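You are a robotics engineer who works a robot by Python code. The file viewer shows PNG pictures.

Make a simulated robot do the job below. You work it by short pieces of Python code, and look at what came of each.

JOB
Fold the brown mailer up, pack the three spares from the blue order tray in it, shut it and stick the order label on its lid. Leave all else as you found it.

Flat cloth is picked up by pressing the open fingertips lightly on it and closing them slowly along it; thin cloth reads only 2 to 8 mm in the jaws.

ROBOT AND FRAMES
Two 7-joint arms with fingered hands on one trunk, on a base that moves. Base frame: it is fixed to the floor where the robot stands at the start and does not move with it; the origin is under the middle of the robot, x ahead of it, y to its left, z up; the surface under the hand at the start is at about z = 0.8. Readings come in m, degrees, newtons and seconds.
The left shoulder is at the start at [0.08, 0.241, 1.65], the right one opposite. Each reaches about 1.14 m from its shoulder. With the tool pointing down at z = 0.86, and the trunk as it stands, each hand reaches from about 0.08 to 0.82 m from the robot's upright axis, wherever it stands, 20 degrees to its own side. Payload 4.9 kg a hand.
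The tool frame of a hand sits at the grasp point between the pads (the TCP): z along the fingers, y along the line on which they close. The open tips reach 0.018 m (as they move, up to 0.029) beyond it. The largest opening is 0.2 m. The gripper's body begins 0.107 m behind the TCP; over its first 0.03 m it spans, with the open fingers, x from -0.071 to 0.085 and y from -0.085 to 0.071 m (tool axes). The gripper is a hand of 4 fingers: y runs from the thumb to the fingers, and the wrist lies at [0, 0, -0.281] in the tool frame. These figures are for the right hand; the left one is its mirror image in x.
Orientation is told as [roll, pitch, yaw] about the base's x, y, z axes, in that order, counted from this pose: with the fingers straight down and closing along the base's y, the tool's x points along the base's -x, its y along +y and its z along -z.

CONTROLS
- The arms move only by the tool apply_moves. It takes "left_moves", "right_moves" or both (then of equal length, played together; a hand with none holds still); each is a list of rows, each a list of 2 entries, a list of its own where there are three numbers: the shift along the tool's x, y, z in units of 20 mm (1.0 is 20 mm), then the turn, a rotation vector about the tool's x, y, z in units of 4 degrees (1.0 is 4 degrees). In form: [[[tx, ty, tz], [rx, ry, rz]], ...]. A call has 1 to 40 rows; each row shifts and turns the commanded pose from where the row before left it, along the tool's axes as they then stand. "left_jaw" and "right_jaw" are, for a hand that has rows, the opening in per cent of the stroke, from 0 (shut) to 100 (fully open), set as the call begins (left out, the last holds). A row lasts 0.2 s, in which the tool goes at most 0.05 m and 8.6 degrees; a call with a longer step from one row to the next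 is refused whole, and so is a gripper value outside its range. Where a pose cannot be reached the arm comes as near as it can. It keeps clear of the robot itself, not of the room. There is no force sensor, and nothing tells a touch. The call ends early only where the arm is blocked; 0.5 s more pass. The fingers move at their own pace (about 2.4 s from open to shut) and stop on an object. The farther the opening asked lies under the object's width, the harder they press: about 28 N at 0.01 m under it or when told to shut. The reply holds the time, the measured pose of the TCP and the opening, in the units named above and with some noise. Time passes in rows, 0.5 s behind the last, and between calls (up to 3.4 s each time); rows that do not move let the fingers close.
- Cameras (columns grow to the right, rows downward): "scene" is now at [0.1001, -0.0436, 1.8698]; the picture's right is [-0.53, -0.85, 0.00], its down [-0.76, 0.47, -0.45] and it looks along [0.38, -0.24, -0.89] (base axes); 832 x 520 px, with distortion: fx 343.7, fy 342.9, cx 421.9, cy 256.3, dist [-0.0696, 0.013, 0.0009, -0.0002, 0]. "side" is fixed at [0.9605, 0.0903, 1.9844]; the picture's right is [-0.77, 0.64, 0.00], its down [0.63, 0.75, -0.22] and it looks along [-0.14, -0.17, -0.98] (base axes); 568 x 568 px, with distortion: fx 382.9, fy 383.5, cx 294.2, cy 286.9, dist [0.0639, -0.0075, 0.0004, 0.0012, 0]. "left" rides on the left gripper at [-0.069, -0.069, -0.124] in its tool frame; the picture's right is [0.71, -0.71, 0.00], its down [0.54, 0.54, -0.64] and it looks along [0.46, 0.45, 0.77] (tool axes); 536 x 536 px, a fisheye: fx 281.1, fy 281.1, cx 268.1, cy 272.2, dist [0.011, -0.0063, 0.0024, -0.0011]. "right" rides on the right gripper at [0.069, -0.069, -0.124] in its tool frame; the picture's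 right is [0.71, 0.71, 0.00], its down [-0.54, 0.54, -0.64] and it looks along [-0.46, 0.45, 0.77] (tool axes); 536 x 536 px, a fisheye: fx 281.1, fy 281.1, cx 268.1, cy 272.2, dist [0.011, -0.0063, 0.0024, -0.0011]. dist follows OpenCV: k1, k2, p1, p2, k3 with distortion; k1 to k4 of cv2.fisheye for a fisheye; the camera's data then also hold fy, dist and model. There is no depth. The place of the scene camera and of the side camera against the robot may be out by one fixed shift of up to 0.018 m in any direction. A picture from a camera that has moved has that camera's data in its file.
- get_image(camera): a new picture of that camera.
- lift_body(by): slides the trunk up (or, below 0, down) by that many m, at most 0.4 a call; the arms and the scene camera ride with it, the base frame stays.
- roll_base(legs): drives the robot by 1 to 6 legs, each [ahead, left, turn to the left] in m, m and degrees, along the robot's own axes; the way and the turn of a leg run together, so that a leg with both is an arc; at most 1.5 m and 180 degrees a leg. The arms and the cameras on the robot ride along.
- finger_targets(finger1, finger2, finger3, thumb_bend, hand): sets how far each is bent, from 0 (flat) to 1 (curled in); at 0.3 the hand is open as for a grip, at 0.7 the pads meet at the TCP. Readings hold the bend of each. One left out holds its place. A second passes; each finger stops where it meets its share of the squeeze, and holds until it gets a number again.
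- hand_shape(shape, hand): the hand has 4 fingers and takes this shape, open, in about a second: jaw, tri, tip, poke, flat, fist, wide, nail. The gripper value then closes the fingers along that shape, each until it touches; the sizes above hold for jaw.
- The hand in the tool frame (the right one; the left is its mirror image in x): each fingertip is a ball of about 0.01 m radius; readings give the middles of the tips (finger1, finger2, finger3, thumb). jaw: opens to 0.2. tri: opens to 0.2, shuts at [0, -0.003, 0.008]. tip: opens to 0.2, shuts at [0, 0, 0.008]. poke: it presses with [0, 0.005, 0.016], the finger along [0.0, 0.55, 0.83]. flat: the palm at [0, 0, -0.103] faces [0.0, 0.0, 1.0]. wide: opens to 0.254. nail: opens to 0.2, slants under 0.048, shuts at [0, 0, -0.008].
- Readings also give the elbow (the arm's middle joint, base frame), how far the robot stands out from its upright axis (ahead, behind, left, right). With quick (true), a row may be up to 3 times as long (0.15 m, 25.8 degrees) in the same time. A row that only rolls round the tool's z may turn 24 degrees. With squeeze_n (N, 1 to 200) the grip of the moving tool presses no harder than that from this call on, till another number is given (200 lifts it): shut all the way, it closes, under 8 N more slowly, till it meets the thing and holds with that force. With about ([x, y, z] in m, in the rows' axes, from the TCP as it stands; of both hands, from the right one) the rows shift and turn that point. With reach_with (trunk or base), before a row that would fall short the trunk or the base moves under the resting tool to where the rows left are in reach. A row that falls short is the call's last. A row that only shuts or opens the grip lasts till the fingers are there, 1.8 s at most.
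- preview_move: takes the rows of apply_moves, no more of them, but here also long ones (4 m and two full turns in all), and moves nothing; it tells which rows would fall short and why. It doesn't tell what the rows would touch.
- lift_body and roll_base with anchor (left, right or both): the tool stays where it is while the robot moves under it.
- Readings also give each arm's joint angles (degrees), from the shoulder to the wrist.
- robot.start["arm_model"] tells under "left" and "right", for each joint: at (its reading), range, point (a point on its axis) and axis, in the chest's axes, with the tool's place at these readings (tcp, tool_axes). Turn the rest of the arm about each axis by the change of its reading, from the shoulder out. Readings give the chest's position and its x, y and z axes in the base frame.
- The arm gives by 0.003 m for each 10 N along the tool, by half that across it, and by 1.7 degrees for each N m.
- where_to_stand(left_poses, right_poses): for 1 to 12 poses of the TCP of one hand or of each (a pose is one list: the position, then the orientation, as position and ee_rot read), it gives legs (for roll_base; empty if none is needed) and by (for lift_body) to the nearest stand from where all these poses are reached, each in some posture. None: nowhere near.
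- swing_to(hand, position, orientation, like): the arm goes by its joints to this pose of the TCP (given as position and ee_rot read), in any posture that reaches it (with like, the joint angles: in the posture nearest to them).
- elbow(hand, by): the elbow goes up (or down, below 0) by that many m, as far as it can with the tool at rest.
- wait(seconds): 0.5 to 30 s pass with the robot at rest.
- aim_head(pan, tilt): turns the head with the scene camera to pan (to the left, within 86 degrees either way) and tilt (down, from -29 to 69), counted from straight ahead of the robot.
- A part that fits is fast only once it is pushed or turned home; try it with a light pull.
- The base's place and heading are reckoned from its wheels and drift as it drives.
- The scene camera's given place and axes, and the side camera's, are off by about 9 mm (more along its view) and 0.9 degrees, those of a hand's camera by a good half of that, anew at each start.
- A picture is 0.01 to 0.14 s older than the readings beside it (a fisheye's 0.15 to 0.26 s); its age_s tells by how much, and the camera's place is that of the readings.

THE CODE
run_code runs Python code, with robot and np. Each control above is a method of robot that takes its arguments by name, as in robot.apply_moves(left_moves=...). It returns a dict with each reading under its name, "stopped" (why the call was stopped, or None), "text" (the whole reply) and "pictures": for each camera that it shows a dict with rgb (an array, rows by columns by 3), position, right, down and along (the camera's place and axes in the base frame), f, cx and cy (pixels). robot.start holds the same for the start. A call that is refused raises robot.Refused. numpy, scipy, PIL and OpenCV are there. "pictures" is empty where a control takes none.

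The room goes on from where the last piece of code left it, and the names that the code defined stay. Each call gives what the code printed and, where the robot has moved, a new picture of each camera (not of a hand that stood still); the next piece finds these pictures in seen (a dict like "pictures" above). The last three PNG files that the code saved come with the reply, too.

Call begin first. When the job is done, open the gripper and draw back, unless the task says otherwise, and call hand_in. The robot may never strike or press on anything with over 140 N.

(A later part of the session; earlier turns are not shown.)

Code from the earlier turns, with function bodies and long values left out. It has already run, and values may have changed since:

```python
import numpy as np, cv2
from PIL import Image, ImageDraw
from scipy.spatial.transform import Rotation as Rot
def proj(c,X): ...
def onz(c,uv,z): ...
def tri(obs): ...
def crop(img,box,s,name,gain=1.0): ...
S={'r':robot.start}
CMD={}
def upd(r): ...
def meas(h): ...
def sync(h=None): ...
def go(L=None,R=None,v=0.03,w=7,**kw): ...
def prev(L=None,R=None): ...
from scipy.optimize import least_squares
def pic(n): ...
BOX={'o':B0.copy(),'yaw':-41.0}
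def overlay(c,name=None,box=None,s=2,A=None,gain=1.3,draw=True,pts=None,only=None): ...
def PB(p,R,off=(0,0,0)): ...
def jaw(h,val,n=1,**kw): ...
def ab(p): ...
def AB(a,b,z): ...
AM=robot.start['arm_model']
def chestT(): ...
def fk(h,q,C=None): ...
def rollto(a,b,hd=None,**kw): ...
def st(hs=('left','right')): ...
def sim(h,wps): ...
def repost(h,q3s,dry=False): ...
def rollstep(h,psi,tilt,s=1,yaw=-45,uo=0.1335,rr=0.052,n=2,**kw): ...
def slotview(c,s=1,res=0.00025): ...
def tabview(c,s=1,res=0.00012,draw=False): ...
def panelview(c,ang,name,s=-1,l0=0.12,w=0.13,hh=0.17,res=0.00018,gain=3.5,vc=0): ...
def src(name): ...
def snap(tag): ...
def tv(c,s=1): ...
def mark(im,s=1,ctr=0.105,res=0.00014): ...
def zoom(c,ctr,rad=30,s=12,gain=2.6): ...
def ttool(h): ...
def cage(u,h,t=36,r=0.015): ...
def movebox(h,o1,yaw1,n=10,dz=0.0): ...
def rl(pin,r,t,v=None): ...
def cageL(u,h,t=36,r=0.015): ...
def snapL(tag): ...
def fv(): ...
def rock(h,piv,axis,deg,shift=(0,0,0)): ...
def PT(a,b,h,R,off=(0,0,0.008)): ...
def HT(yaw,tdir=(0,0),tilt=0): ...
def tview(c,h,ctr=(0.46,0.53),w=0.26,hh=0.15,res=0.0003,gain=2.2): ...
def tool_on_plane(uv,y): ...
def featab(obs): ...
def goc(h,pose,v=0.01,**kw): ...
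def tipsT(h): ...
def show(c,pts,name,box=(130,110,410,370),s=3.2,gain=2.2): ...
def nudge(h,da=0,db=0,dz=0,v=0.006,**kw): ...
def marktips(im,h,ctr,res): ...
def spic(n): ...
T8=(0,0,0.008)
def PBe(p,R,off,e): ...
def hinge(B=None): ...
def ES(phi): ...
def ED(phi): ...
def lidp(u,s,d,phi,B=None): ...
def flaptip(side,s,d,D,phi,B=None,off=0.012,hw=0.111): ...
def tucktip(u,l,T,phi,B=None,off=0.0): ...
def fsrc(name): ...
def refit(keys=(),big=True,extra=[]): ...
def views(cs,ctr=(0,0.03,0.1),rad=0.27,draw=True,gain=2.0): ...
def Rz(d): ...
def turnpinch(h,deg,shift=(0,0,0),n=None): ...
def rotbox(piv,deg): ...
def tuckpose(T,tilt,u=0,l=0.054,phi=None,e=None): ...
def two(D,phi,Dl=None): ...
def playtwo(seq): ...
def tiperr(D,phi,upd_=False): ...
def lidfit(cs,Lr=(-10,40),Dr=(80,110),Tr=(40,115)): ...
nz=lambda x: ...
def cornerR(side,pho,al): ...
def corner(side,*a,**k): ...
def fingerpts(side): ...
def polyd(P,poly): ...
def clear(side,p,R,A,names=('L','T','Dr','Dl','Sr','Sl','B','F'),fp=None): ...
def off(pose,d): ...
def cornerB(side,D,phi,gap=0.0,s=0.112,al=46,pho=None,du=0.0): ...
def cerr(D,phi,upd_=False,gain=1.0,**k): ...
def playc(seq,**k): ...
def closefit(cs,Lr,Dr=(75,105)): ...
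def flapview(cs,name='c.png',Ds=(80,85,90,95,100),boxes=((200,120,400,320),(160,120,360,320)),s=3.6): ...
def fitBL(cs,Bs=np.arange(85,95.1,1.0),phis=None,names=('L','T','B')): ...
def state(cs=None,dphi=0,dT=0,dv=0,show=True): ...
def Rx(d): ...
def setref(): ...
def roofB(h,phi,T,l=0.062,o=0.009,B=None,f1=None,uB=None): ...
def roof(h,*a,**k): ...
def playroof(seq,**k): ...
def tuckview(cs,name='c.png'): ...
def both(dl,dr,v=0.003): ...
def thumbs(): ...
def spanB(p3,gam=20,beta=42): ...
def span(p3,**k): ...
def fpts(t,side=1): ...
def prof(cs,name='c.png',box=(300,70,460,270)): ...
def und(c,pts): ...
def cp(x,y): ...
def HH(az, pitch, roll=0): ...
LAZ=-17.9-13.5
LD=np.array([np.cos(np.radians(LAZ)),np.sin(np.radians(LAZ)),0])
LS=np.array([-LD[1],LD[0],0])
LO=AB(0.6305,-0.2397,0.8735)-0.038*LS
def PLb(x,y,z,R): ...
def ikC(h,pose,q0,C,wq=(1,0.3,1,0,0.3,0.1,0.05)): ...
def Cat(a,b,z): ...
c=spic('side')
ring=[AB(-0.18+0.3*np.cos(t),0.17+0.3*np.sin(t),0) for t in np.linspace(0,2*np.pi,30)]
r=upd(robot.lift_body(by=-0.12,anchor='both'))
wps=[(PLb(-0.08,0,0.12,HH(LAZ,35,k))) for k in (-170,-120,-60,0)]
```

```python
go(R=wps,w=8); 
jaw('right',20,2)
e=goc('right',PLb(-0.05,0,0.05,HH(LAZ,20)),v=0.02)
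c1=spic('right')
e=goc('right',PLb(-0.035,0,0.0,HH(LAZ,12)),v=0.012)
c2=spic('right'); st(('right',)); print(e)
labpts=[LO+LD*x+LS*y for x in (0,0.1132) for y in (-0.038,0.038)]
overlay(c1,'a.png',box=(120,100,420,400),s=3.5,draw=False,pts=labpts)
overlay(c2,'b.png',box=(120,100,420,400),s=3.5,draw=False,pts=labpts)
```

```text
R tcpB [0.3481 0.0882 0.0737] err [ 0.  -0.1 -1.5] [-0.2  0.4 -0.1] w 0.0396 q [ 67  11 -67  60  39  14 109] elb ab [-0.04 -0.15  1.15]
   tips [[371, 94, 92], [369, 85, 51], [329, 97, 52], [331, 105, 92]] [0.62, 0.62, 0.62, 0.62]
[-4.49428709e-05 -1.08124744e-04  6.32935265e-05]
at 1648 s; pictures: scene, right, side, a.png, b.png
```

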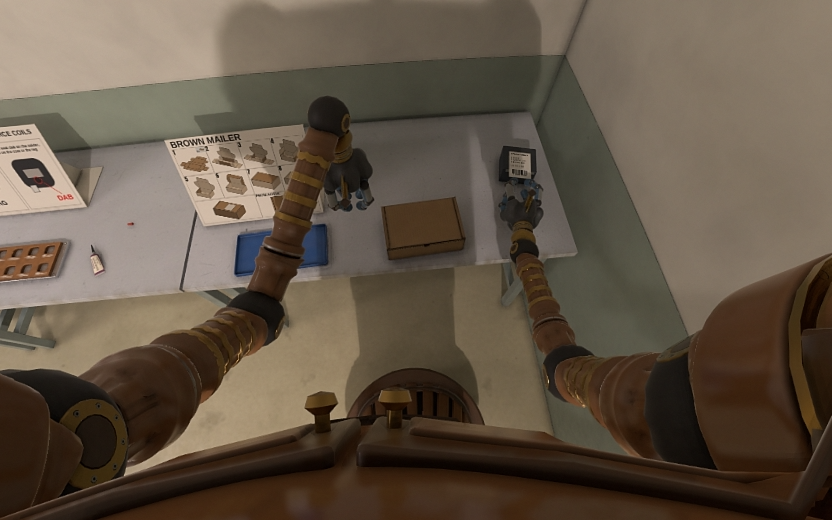

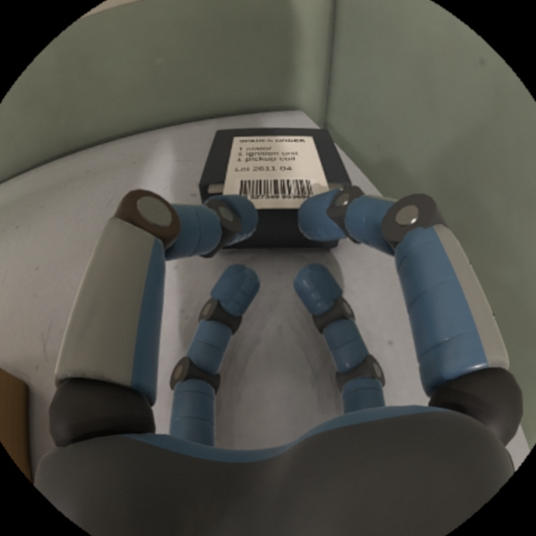

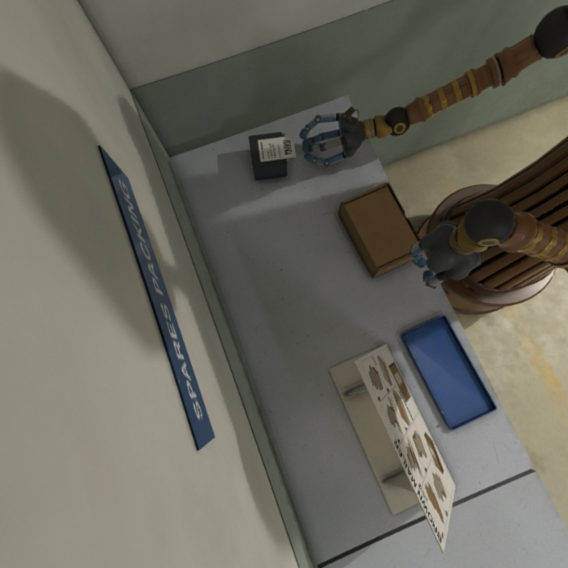

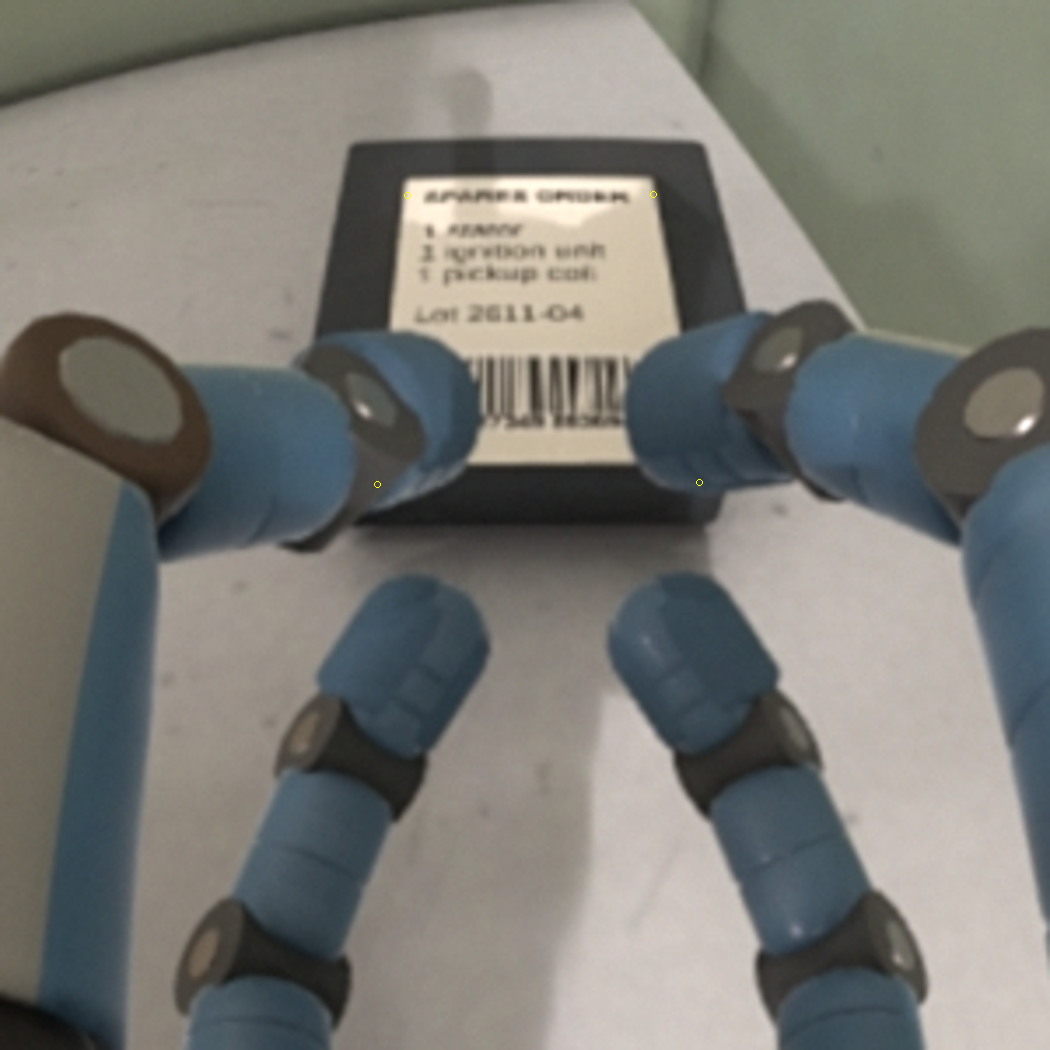

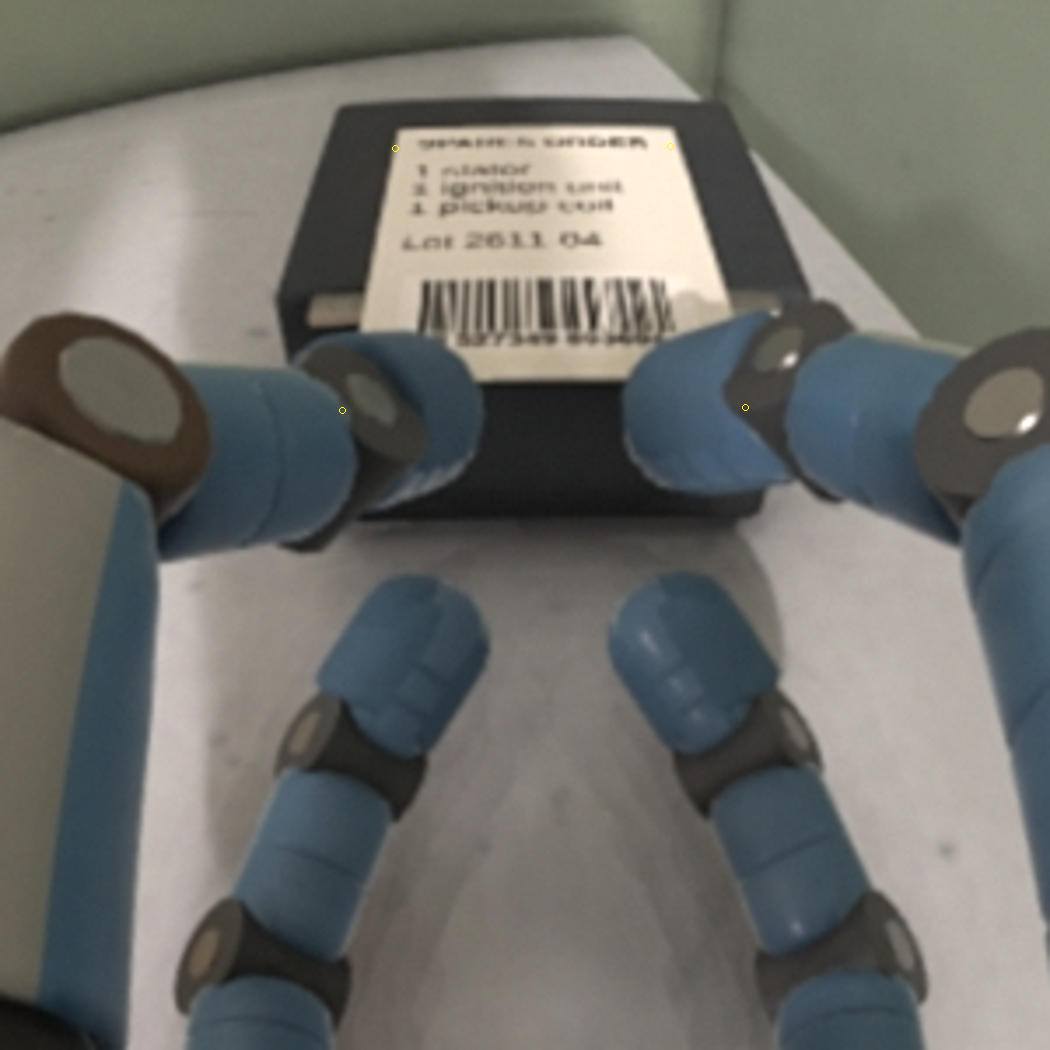

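```python
fsrc('pic')
def cq(x,y): return (120+x/3.5-0.5,100+y/3.5-0.5)
for k,o in {'bl':[(c1,cq(404,179)),(c2,cq(398,128))],'br':[(c1,cq(655,178)),(c2,cq(676,126))]}.items():
    X,r=tri(o); print(k,np.round(ab(X),4),np.round(r,4))
def toL(p): d=np.array(p)-LO; return np.array([d@LD,d@LS,d[2]])
for z in (0.8735,0.876,0.879):
    print(z,[np.round(toL(onz(c,cq(*uv),z))*1000,1).tolist() for c,uv in ((c1,(550,464)),(c2,(550,381)),(c1,(404,179)),(c2,(398,128)),(c1,(655,178)),(c2,(676,126)))])
# dispenser bottom front edge
print([np.round(toL(onz(c,cq(*uv),0.8))*1000,1).tolist() for c,uv in ((c1,(550,524)),(c2,(550,517)),(c1,(712,523)),(c2,(750,515)))])
p,R=meas('right'); tp=[p+R@np.array(t) for t in S['r']['right_fingertips']]
im=overlay(c2,None,box=(170,160,370,360),s=5,draw=False,pts=tp,gain=1.6).copy()
for t in tp:
    d=np.linalg.norm(t-c2['position']); uv=(proj(c2,t)+0.5-np.array([170,160]))*5
    cv2.circle(im,(int(uv[0]),int(uv[1])),int(0.0105/d*281*5),(255,255,0),1)
Image.fromarray(im).save('a.png')
```

```text
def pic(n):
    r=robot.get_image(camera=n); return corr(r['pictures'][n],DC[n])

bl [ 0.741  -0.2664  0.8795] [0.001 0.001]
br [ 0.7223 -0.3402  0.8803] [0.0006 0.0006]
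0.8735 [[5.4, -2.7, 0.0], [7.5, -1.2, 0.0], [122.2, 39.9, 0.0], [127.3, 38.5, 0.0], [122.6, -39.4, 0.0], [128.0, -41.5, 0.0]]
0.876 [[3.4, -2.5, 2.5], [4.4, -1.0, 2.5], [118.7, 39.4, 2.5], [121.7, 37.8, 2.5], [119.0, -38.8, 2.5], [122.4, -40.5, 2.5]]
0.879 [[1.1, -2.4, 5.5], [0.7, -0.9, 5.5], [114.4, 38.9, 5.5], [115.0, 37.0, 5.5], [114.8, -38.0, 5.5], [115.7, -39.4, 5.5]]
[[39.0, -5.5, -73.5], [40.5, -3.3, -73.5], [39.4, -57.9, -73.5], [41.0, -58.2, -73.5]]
at 1648 s; pictures: a.png
```

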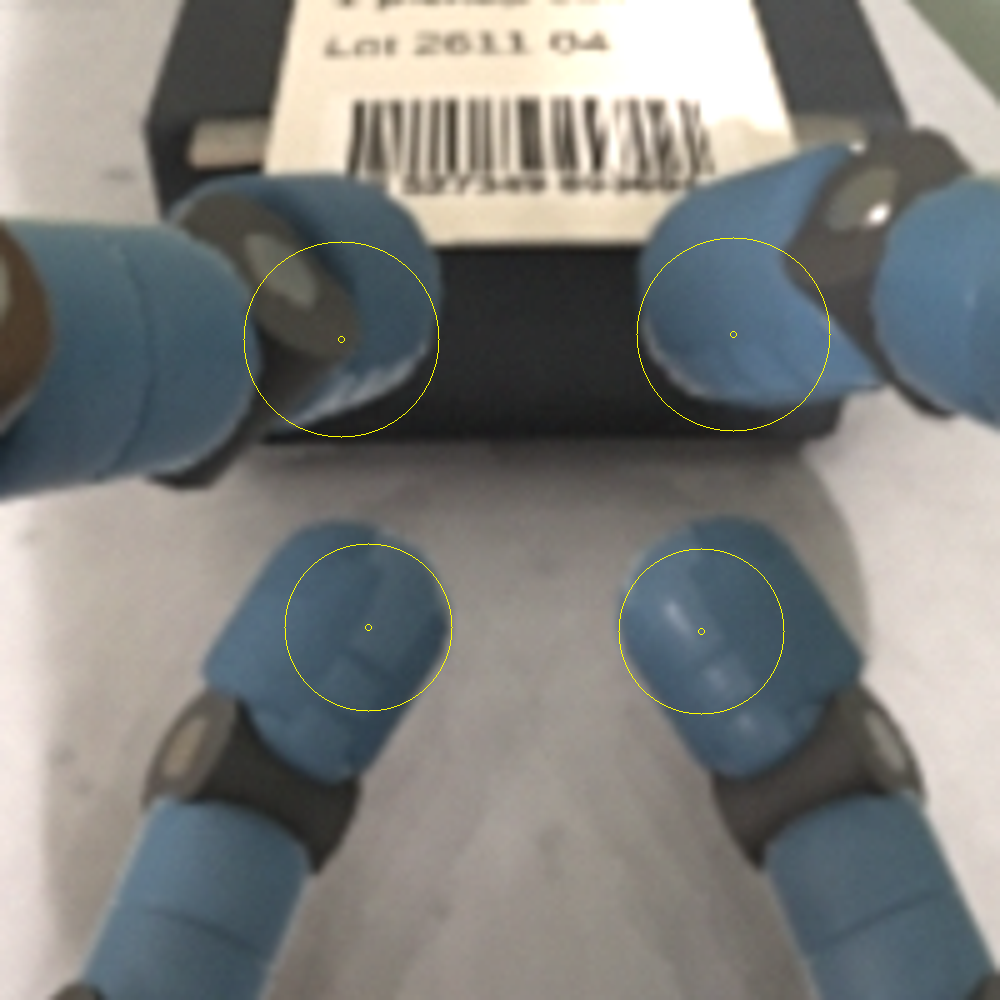

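```python
LO=LO+LD*0.001-LS*0.0005+np.array([0,0,0.003])
e=goc('right',PLb(-0.02,0,0.0,HH(LAZ,8)),v=0.008)
e=goc('right',PLb(0.012,0,0.0,HH(LAZ,8)),v=0.006)
c3=spic('right'); st(('right',))
p,R=meas('right'); print([np.round(toL(p+R@np.array(t))*1000,1).tolist() for t in S['r']['right_fingertips']])
overlay(c3,'a.png',box=(120,100,420,400),s=3.5,draw=False)
s=pic('side'); crop(s['rgb'],(235,105,375,195),8,'b.png',1.6)
```

```text
R tcpB [0.3609 0.1363 0.0771] err [-2.4  1.3 -2. ] [-0.1 -0.  -0. ] w 0.0396 q [ 48  21 -62  46  48  27 112] elb ab [ 0.03 -0.19  1.17]
   tips [[384, 141, 97], [382, 135, 55], [343, 147, 55], [344, 152, 96]] [0.62, 0.62, 0.62, 0.62]
[[16.5, -18.9, 20.1], [10.4, -19.2, -21.9], [10.7, 22.2, -21.2], [16.3, 22.8, 19.7]]
at 1652 s; pictures: scene, right, side, a.png, b.png
```

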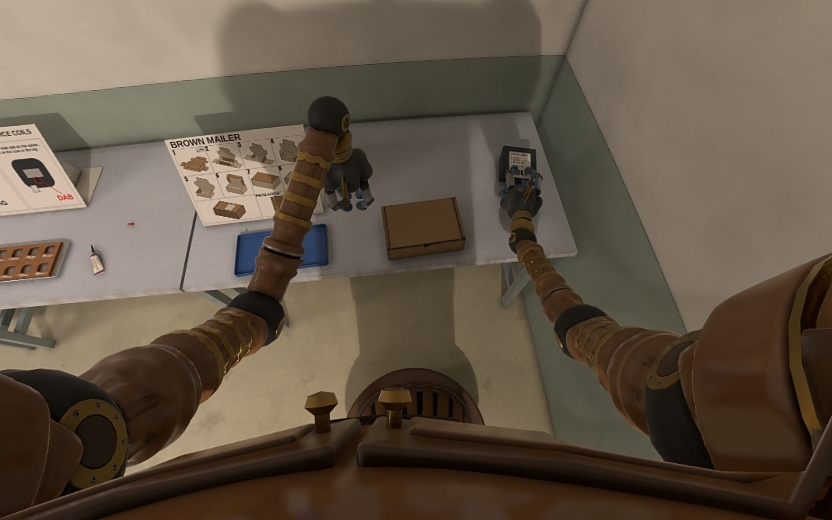

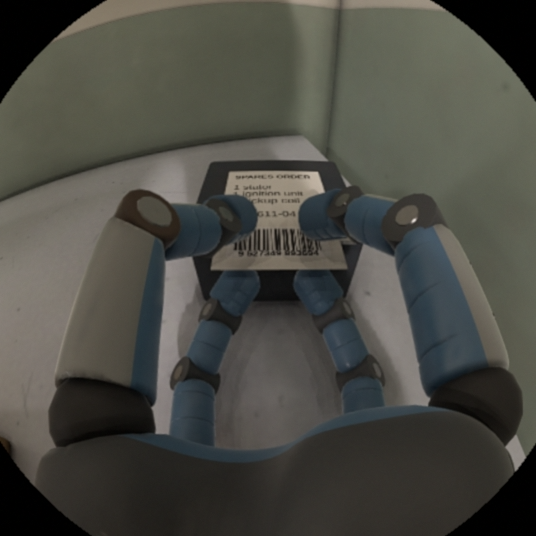

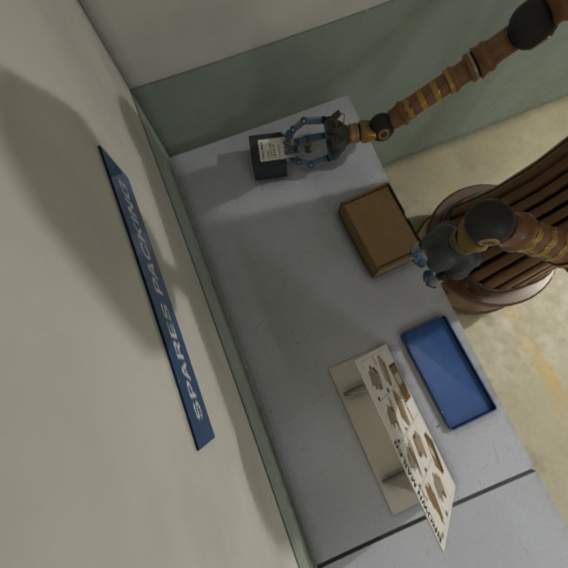

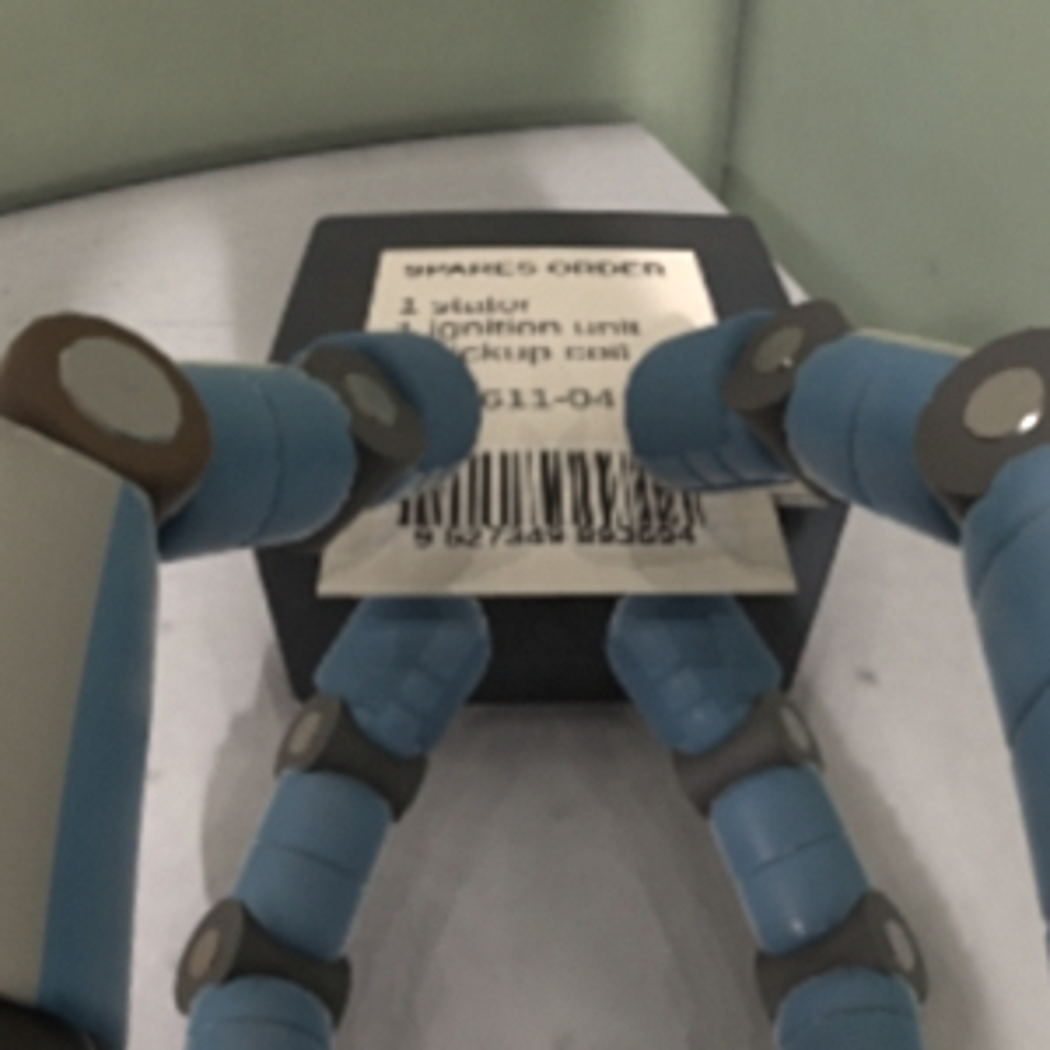

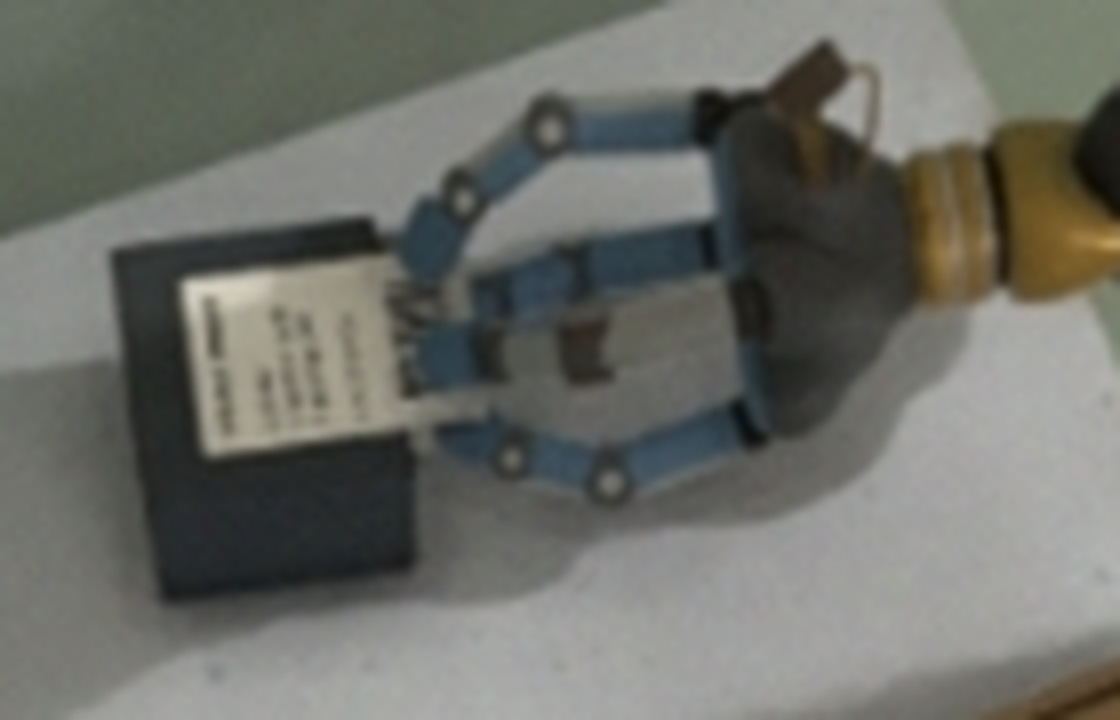

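```python
def ltips():
    p,R=meas('right'); print([np.round(toL(p+R@np.array(t))*1000,1).tolist() for t in S['r']['right_fingertips']],S['r']['right_width'],S['r']['right_fingertips'])
go(R=[(CMD['right'][0]-LS*0.001,CMD['right'][1])])
jaw('right',9,2); ltips()
jaw('right',0,3,squeeze_n=16); ltips()
c4=spic('right'); ltips()
overlay(c4,'a.png',box=(120,100,420,400),s=3.5,draw=False)
s=pic('side'); crop(s['rgb'],(235,105,375,195),8,'b.png',1.6)
```

```text
[[16.6, -14.1, 13.3], [12.3, -13.8, -13.1], [13.4, 13.3, -12.6], [16.8, 13.3, 14.0]] 0.0184 [[0.019, 0.0004, 0.008], [-0.0002, 0.019, 0.0075], [-0.0189, -0.0006, 0.0085], [0.0001, -0.0195, 0.0081]]
[[15.8, -7.5, 7.5], [14.5, -8.4, -7.2], [12.4, 7.3, -7.4], [15.3, 7.3, 7.3]] 0.0032 [[0.01, 0.0, 0.0081], [0.0002, 0.011, 0.0089], [-0.0112, 0.0002, 0.0068], [-0.0006, -0.0103, 0.0076]]
[[15.8, -7.5, 7.4], [12.5, -8.5, -7.5], [12.4, 7.3, -7.5], [15.3, 7.3, 7.2]] 0.0033 [[0.01, 0.0, 0.0081], [-0.0001, 0.0114, 0.0069], [-0.0112, 0.0002, 0.0068], [-0.0006, -0.0103, 0.0076]]
at 1657 s; pictures: scene, right, side, a.png, b.png
```

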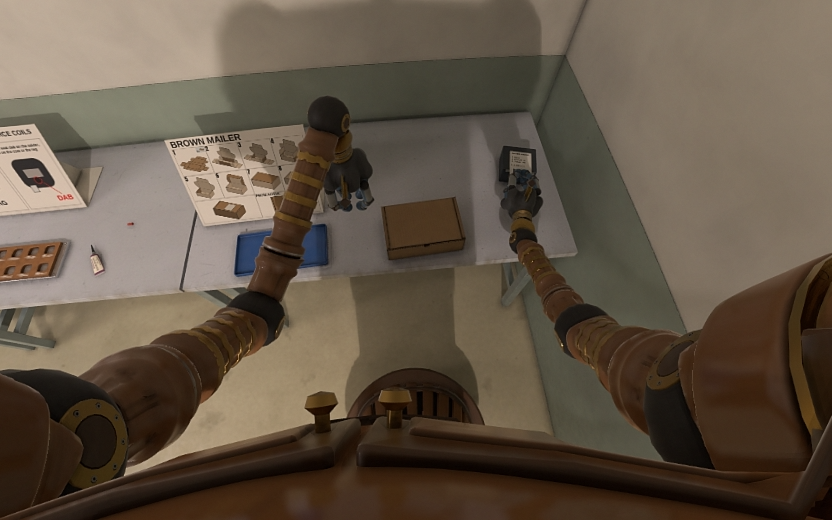

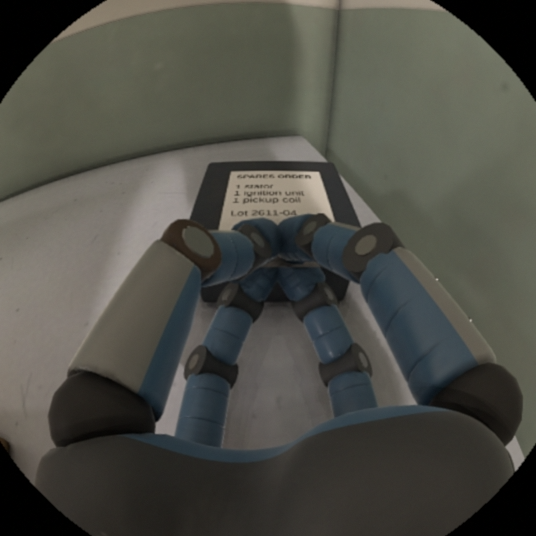

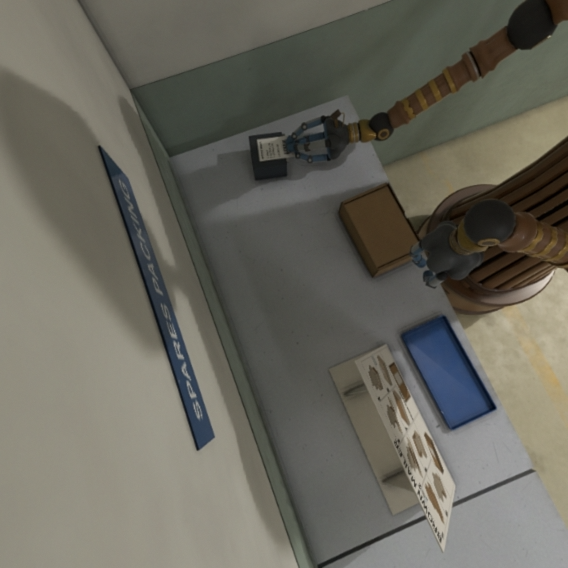

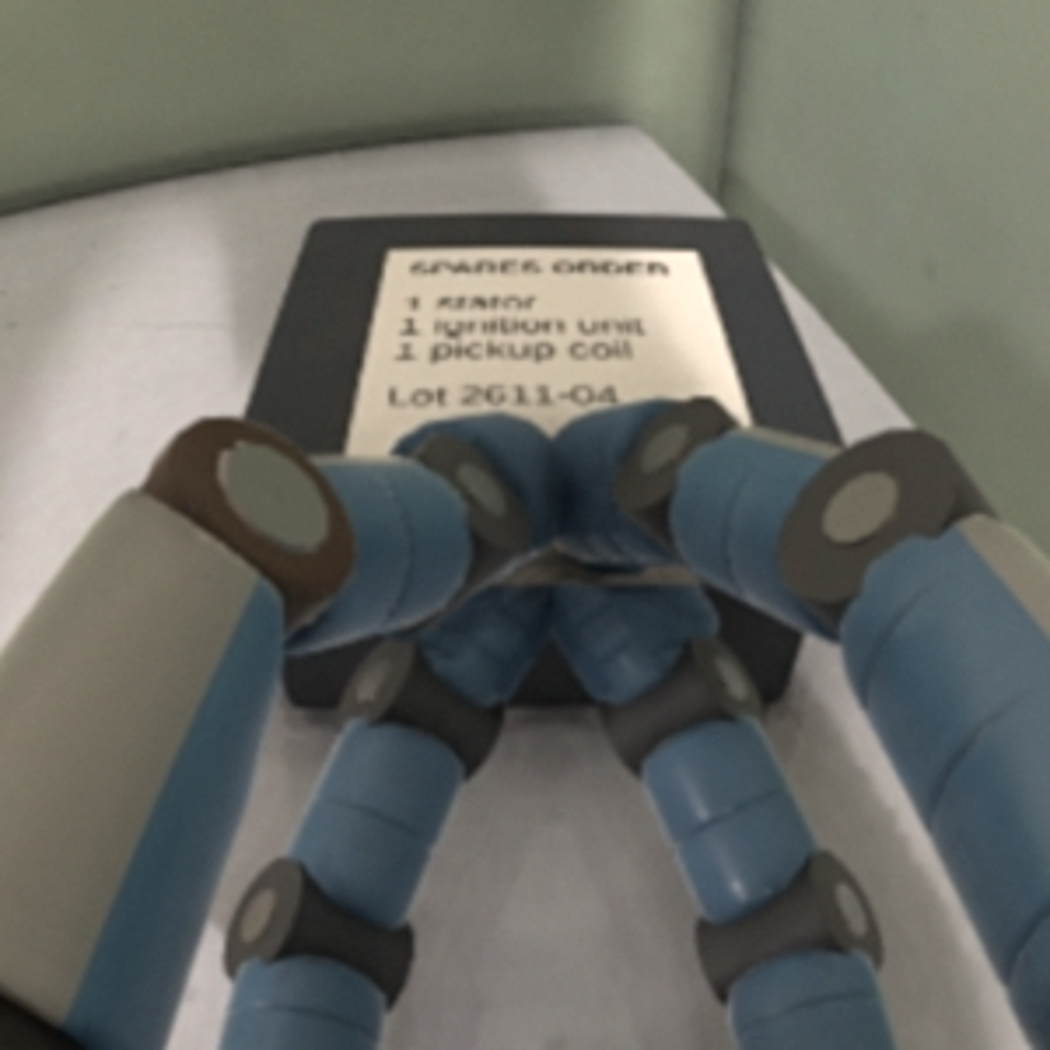

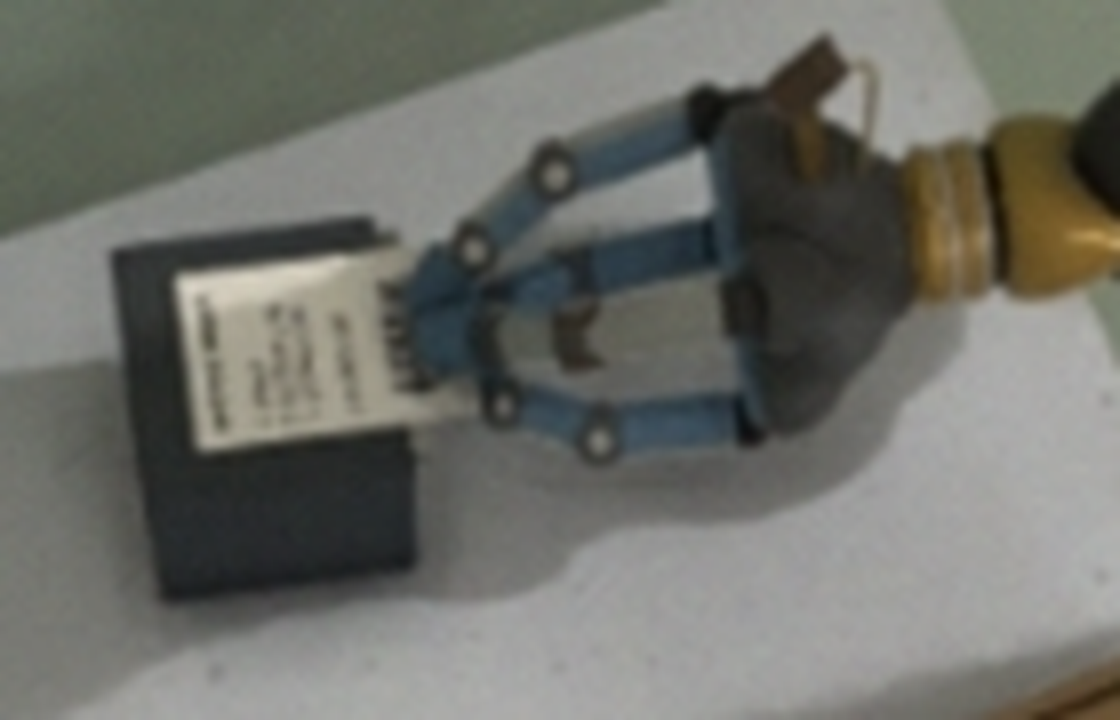

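```python
def lmove(dx,dy,dz,v=0.003):
    p,R=CMD['right']; go(R=[(p+LD*dx+LS*dy+np.array([0,0,dz]),R)],v=v)
lmove(-0.005,0,0.012); ltips()
c5=spic('right')
overlay(c5,'a.png',box=(120,100,420,400),s=3.5,draw=False)
s=pic('side'); crop(s['rgb'],(235,105,375,195),8,'b.png',1.6)
```

```text
[[10.3, -8.9, 20.8], [6.9, -9.9, 5.9], [8.0, 5.8, 6.5], [9.7, 5.9, 20.6]] 0.0034 [[0.01, 0.0, 0.0081], [-0.0001, 0.0114, 0.0069], [-0.0106, -0.0002, 0.0079], [-0.0006, -0.0103, 0.0076]]
at 1659 s; pictures: scene, right, side, a.png, b.png
```

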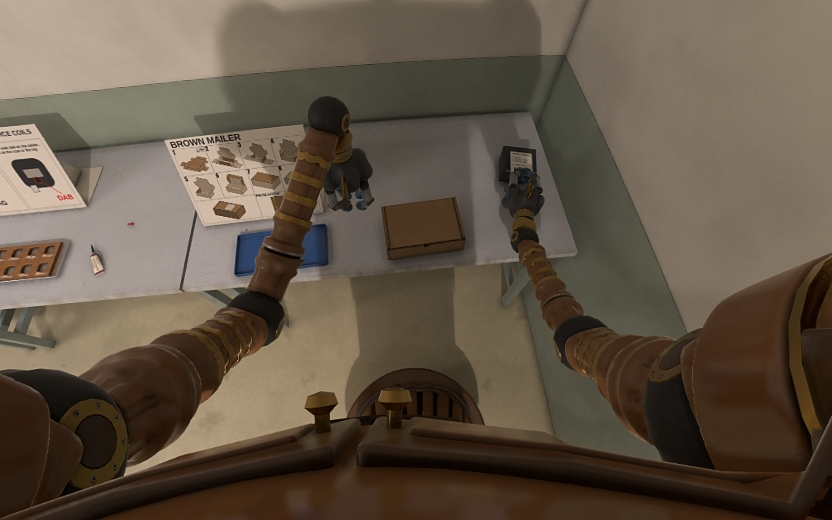

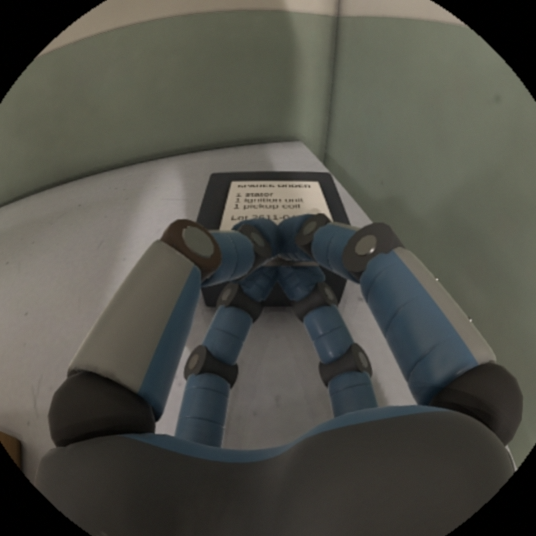

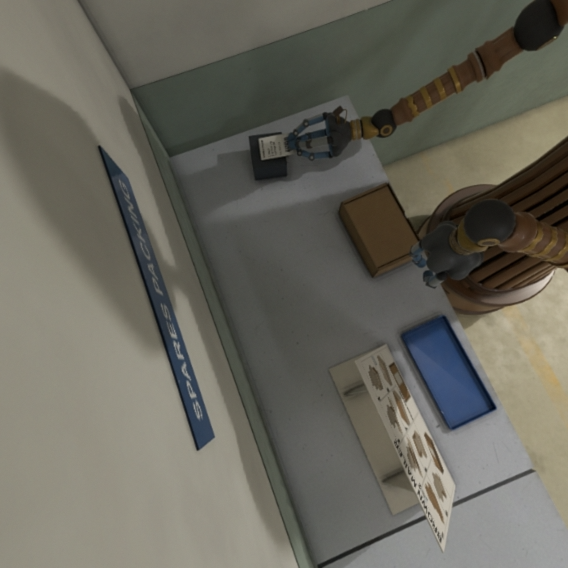

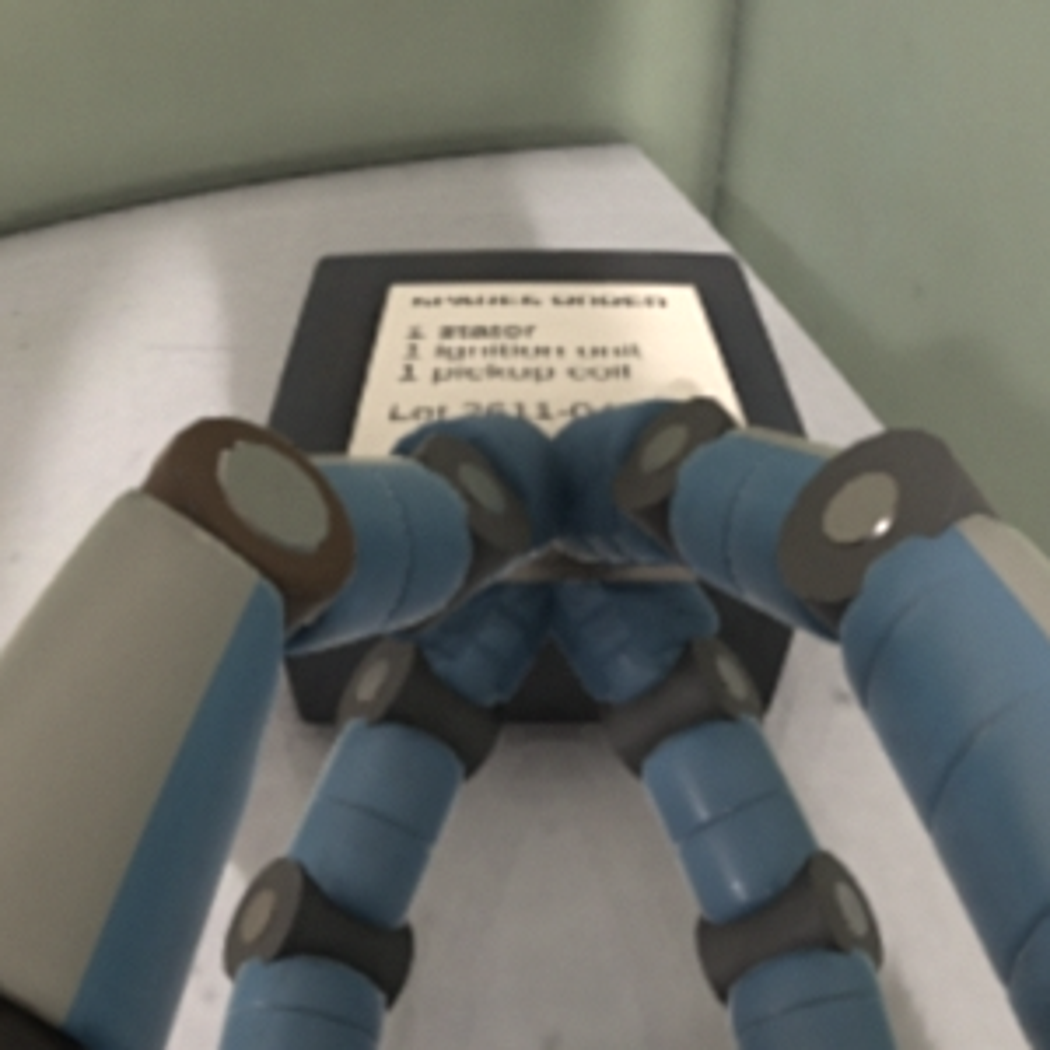

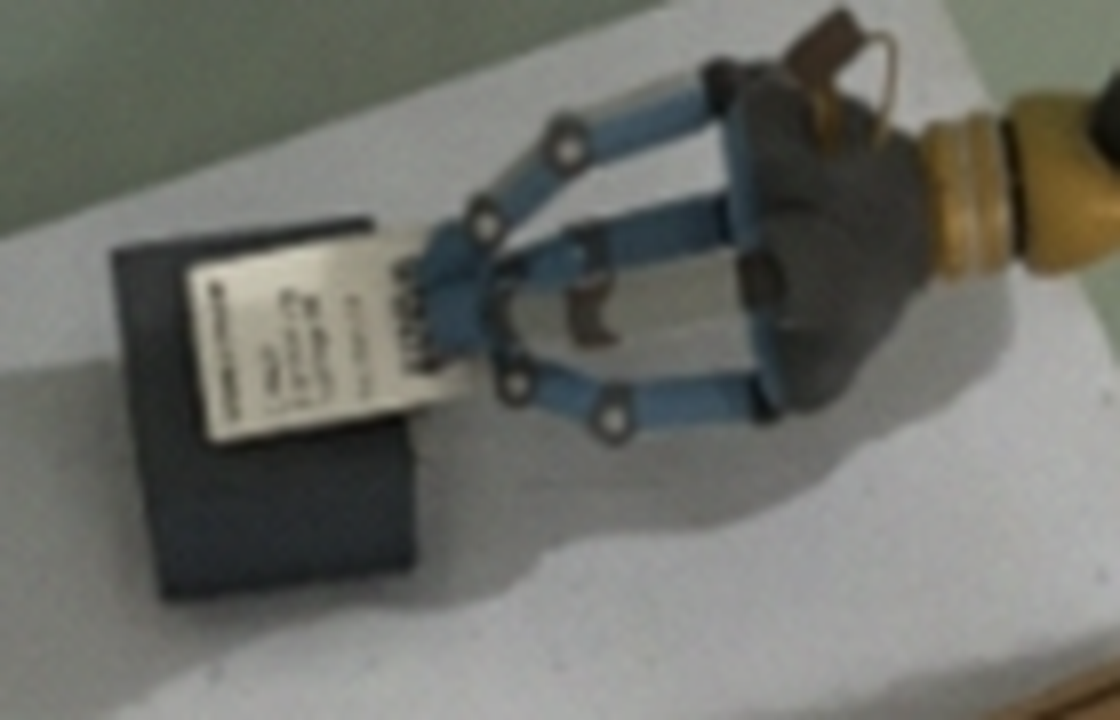

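```python
lmove(-0.005,0,0.03,v=0.004); ltips()
c6=spic('right')
overlay(c6,'a.png',box=(120,100,420,400),s=3.5,draw=False)
s=pic('side'); crop(s['rgb'],(235,95,375,185),8,'b.png',1.6)
```

```text
[[5.3, -7.6, 49.3], [1.9, -8.5, 34.5], [3.1, 7.1, 35.1], [4.9, 7.2, 49.2]] 0.0031 [[0.01, 0.0, 0.0081], [-0.0001, 0.0114, 0.0069], [-0.0106, -0.0002, 0.0079], [-0.0006, -0.0103, 0.0076]]
at 1662 s; pictures: scene, right, side, a.png, b.png
```

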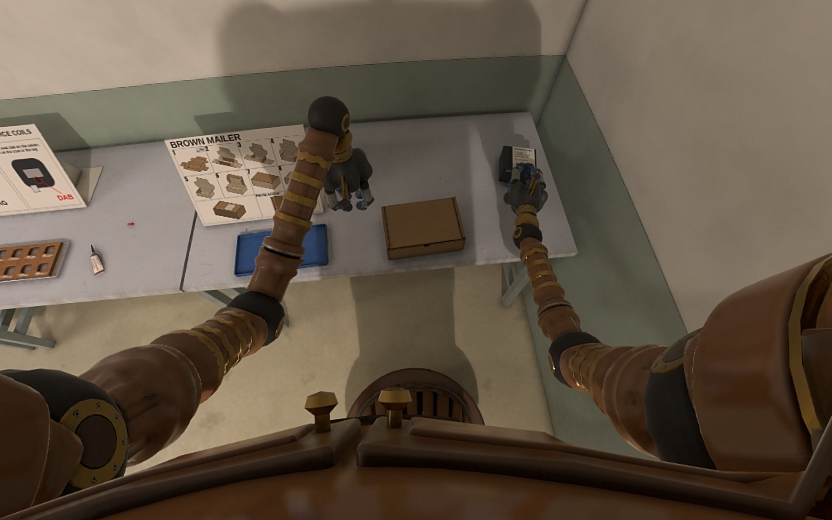

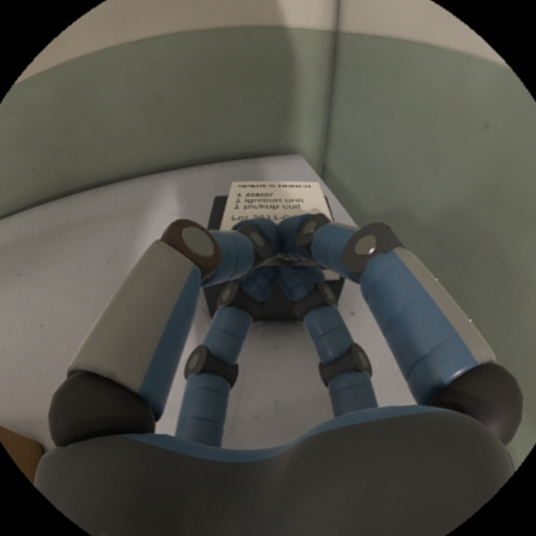

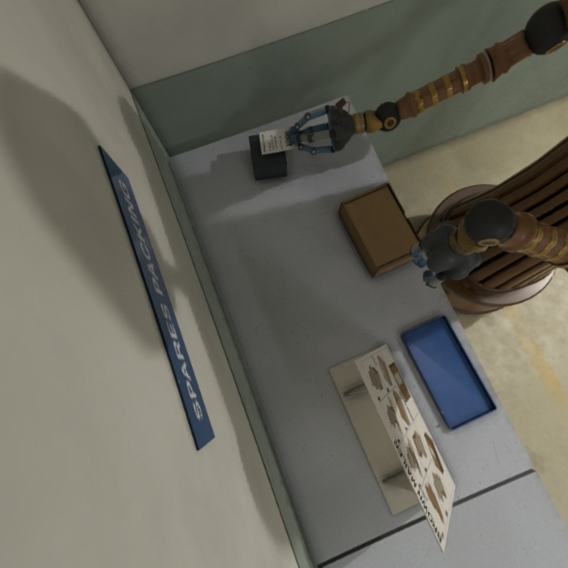

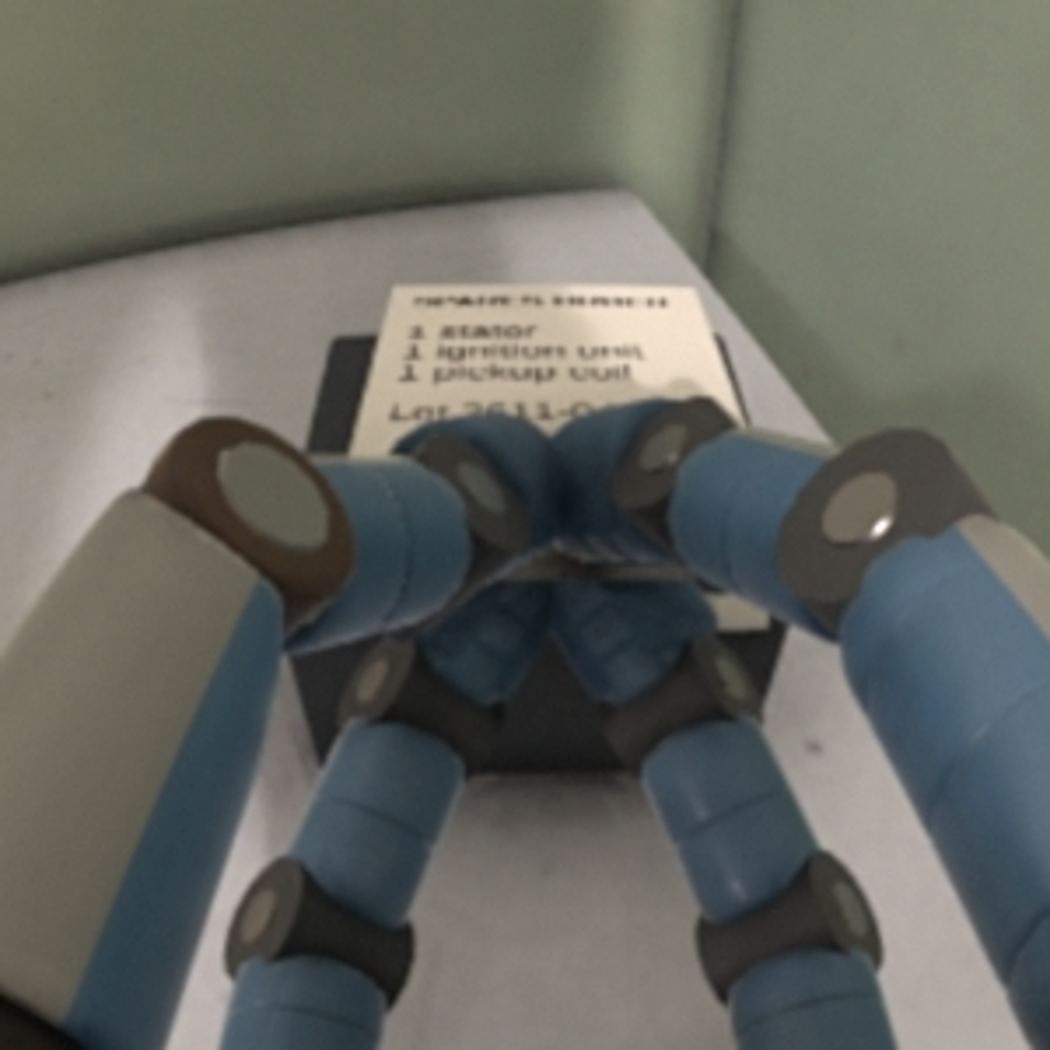

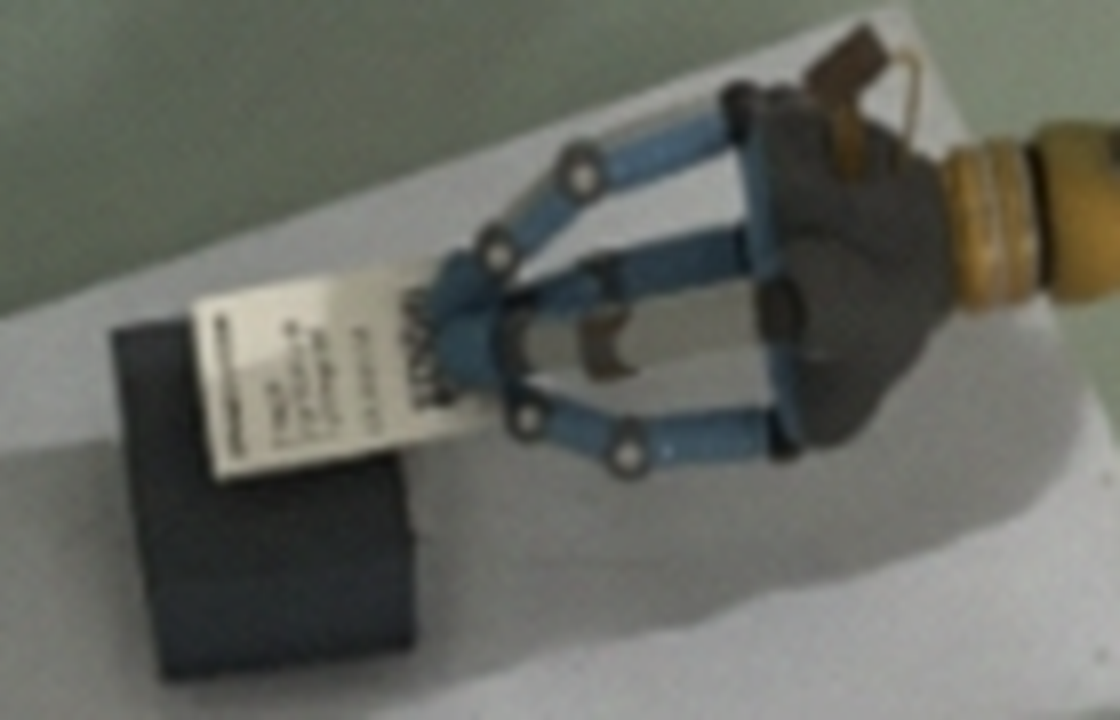

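```python
wp=[PLb(-0.02,0,0.09,HH(LAZ,10)),PB((0.02,-0.044,0.17),HH(BOX['yaw'],14),T8)]
sim('right',wp); r=prev(R=wp)
```

```text
[ 65   9 -61  70  41   8 103] elb [-0.05 -0.14  1.14] wr [ 0.33 -0.21  0.99] 0.0
[ 107    2 -105   80   46    0   91] elb [-0.08 -0.09  1.14] wr [ 0.32 -0.13  1.02] 0.09
[ 107   25 -133   93  104   22   56] elb [-0.14 -0.24  1.17] wr [ 0.23 -0.1   1.03] 0.0823
[ 107   23 -133   93  109   27   49] elb [-0.13 -0.22  1.16] wr [ 0.23 -0.08  1.03] 0.0
[ 107   25 -142   97  110   33   48] elb [-0.14 -0.23  1.16] wr [ 0.2  -0.03  1.04] 0.0
[ 106   26 -147  100  111   38   47] elb [-0.14 -0.23  1.17] wr [0.17 0.01 1.04] 0.0155
[ 103   26 -147  101  111   42   47] elb [-0.13 -0.24  1.17] wr [0.17 0.02 1.05] 0.0411
every row is in reach
right fingertips at the last pose, as now bent (base frame): [[0.428, -0.088, 0.977], [0.424, -0.087, 0.963], [0.428, -0.073, 0.964], [0.431, -0.074, 0.977]]
at 1662 s; pictures: scene, side
```

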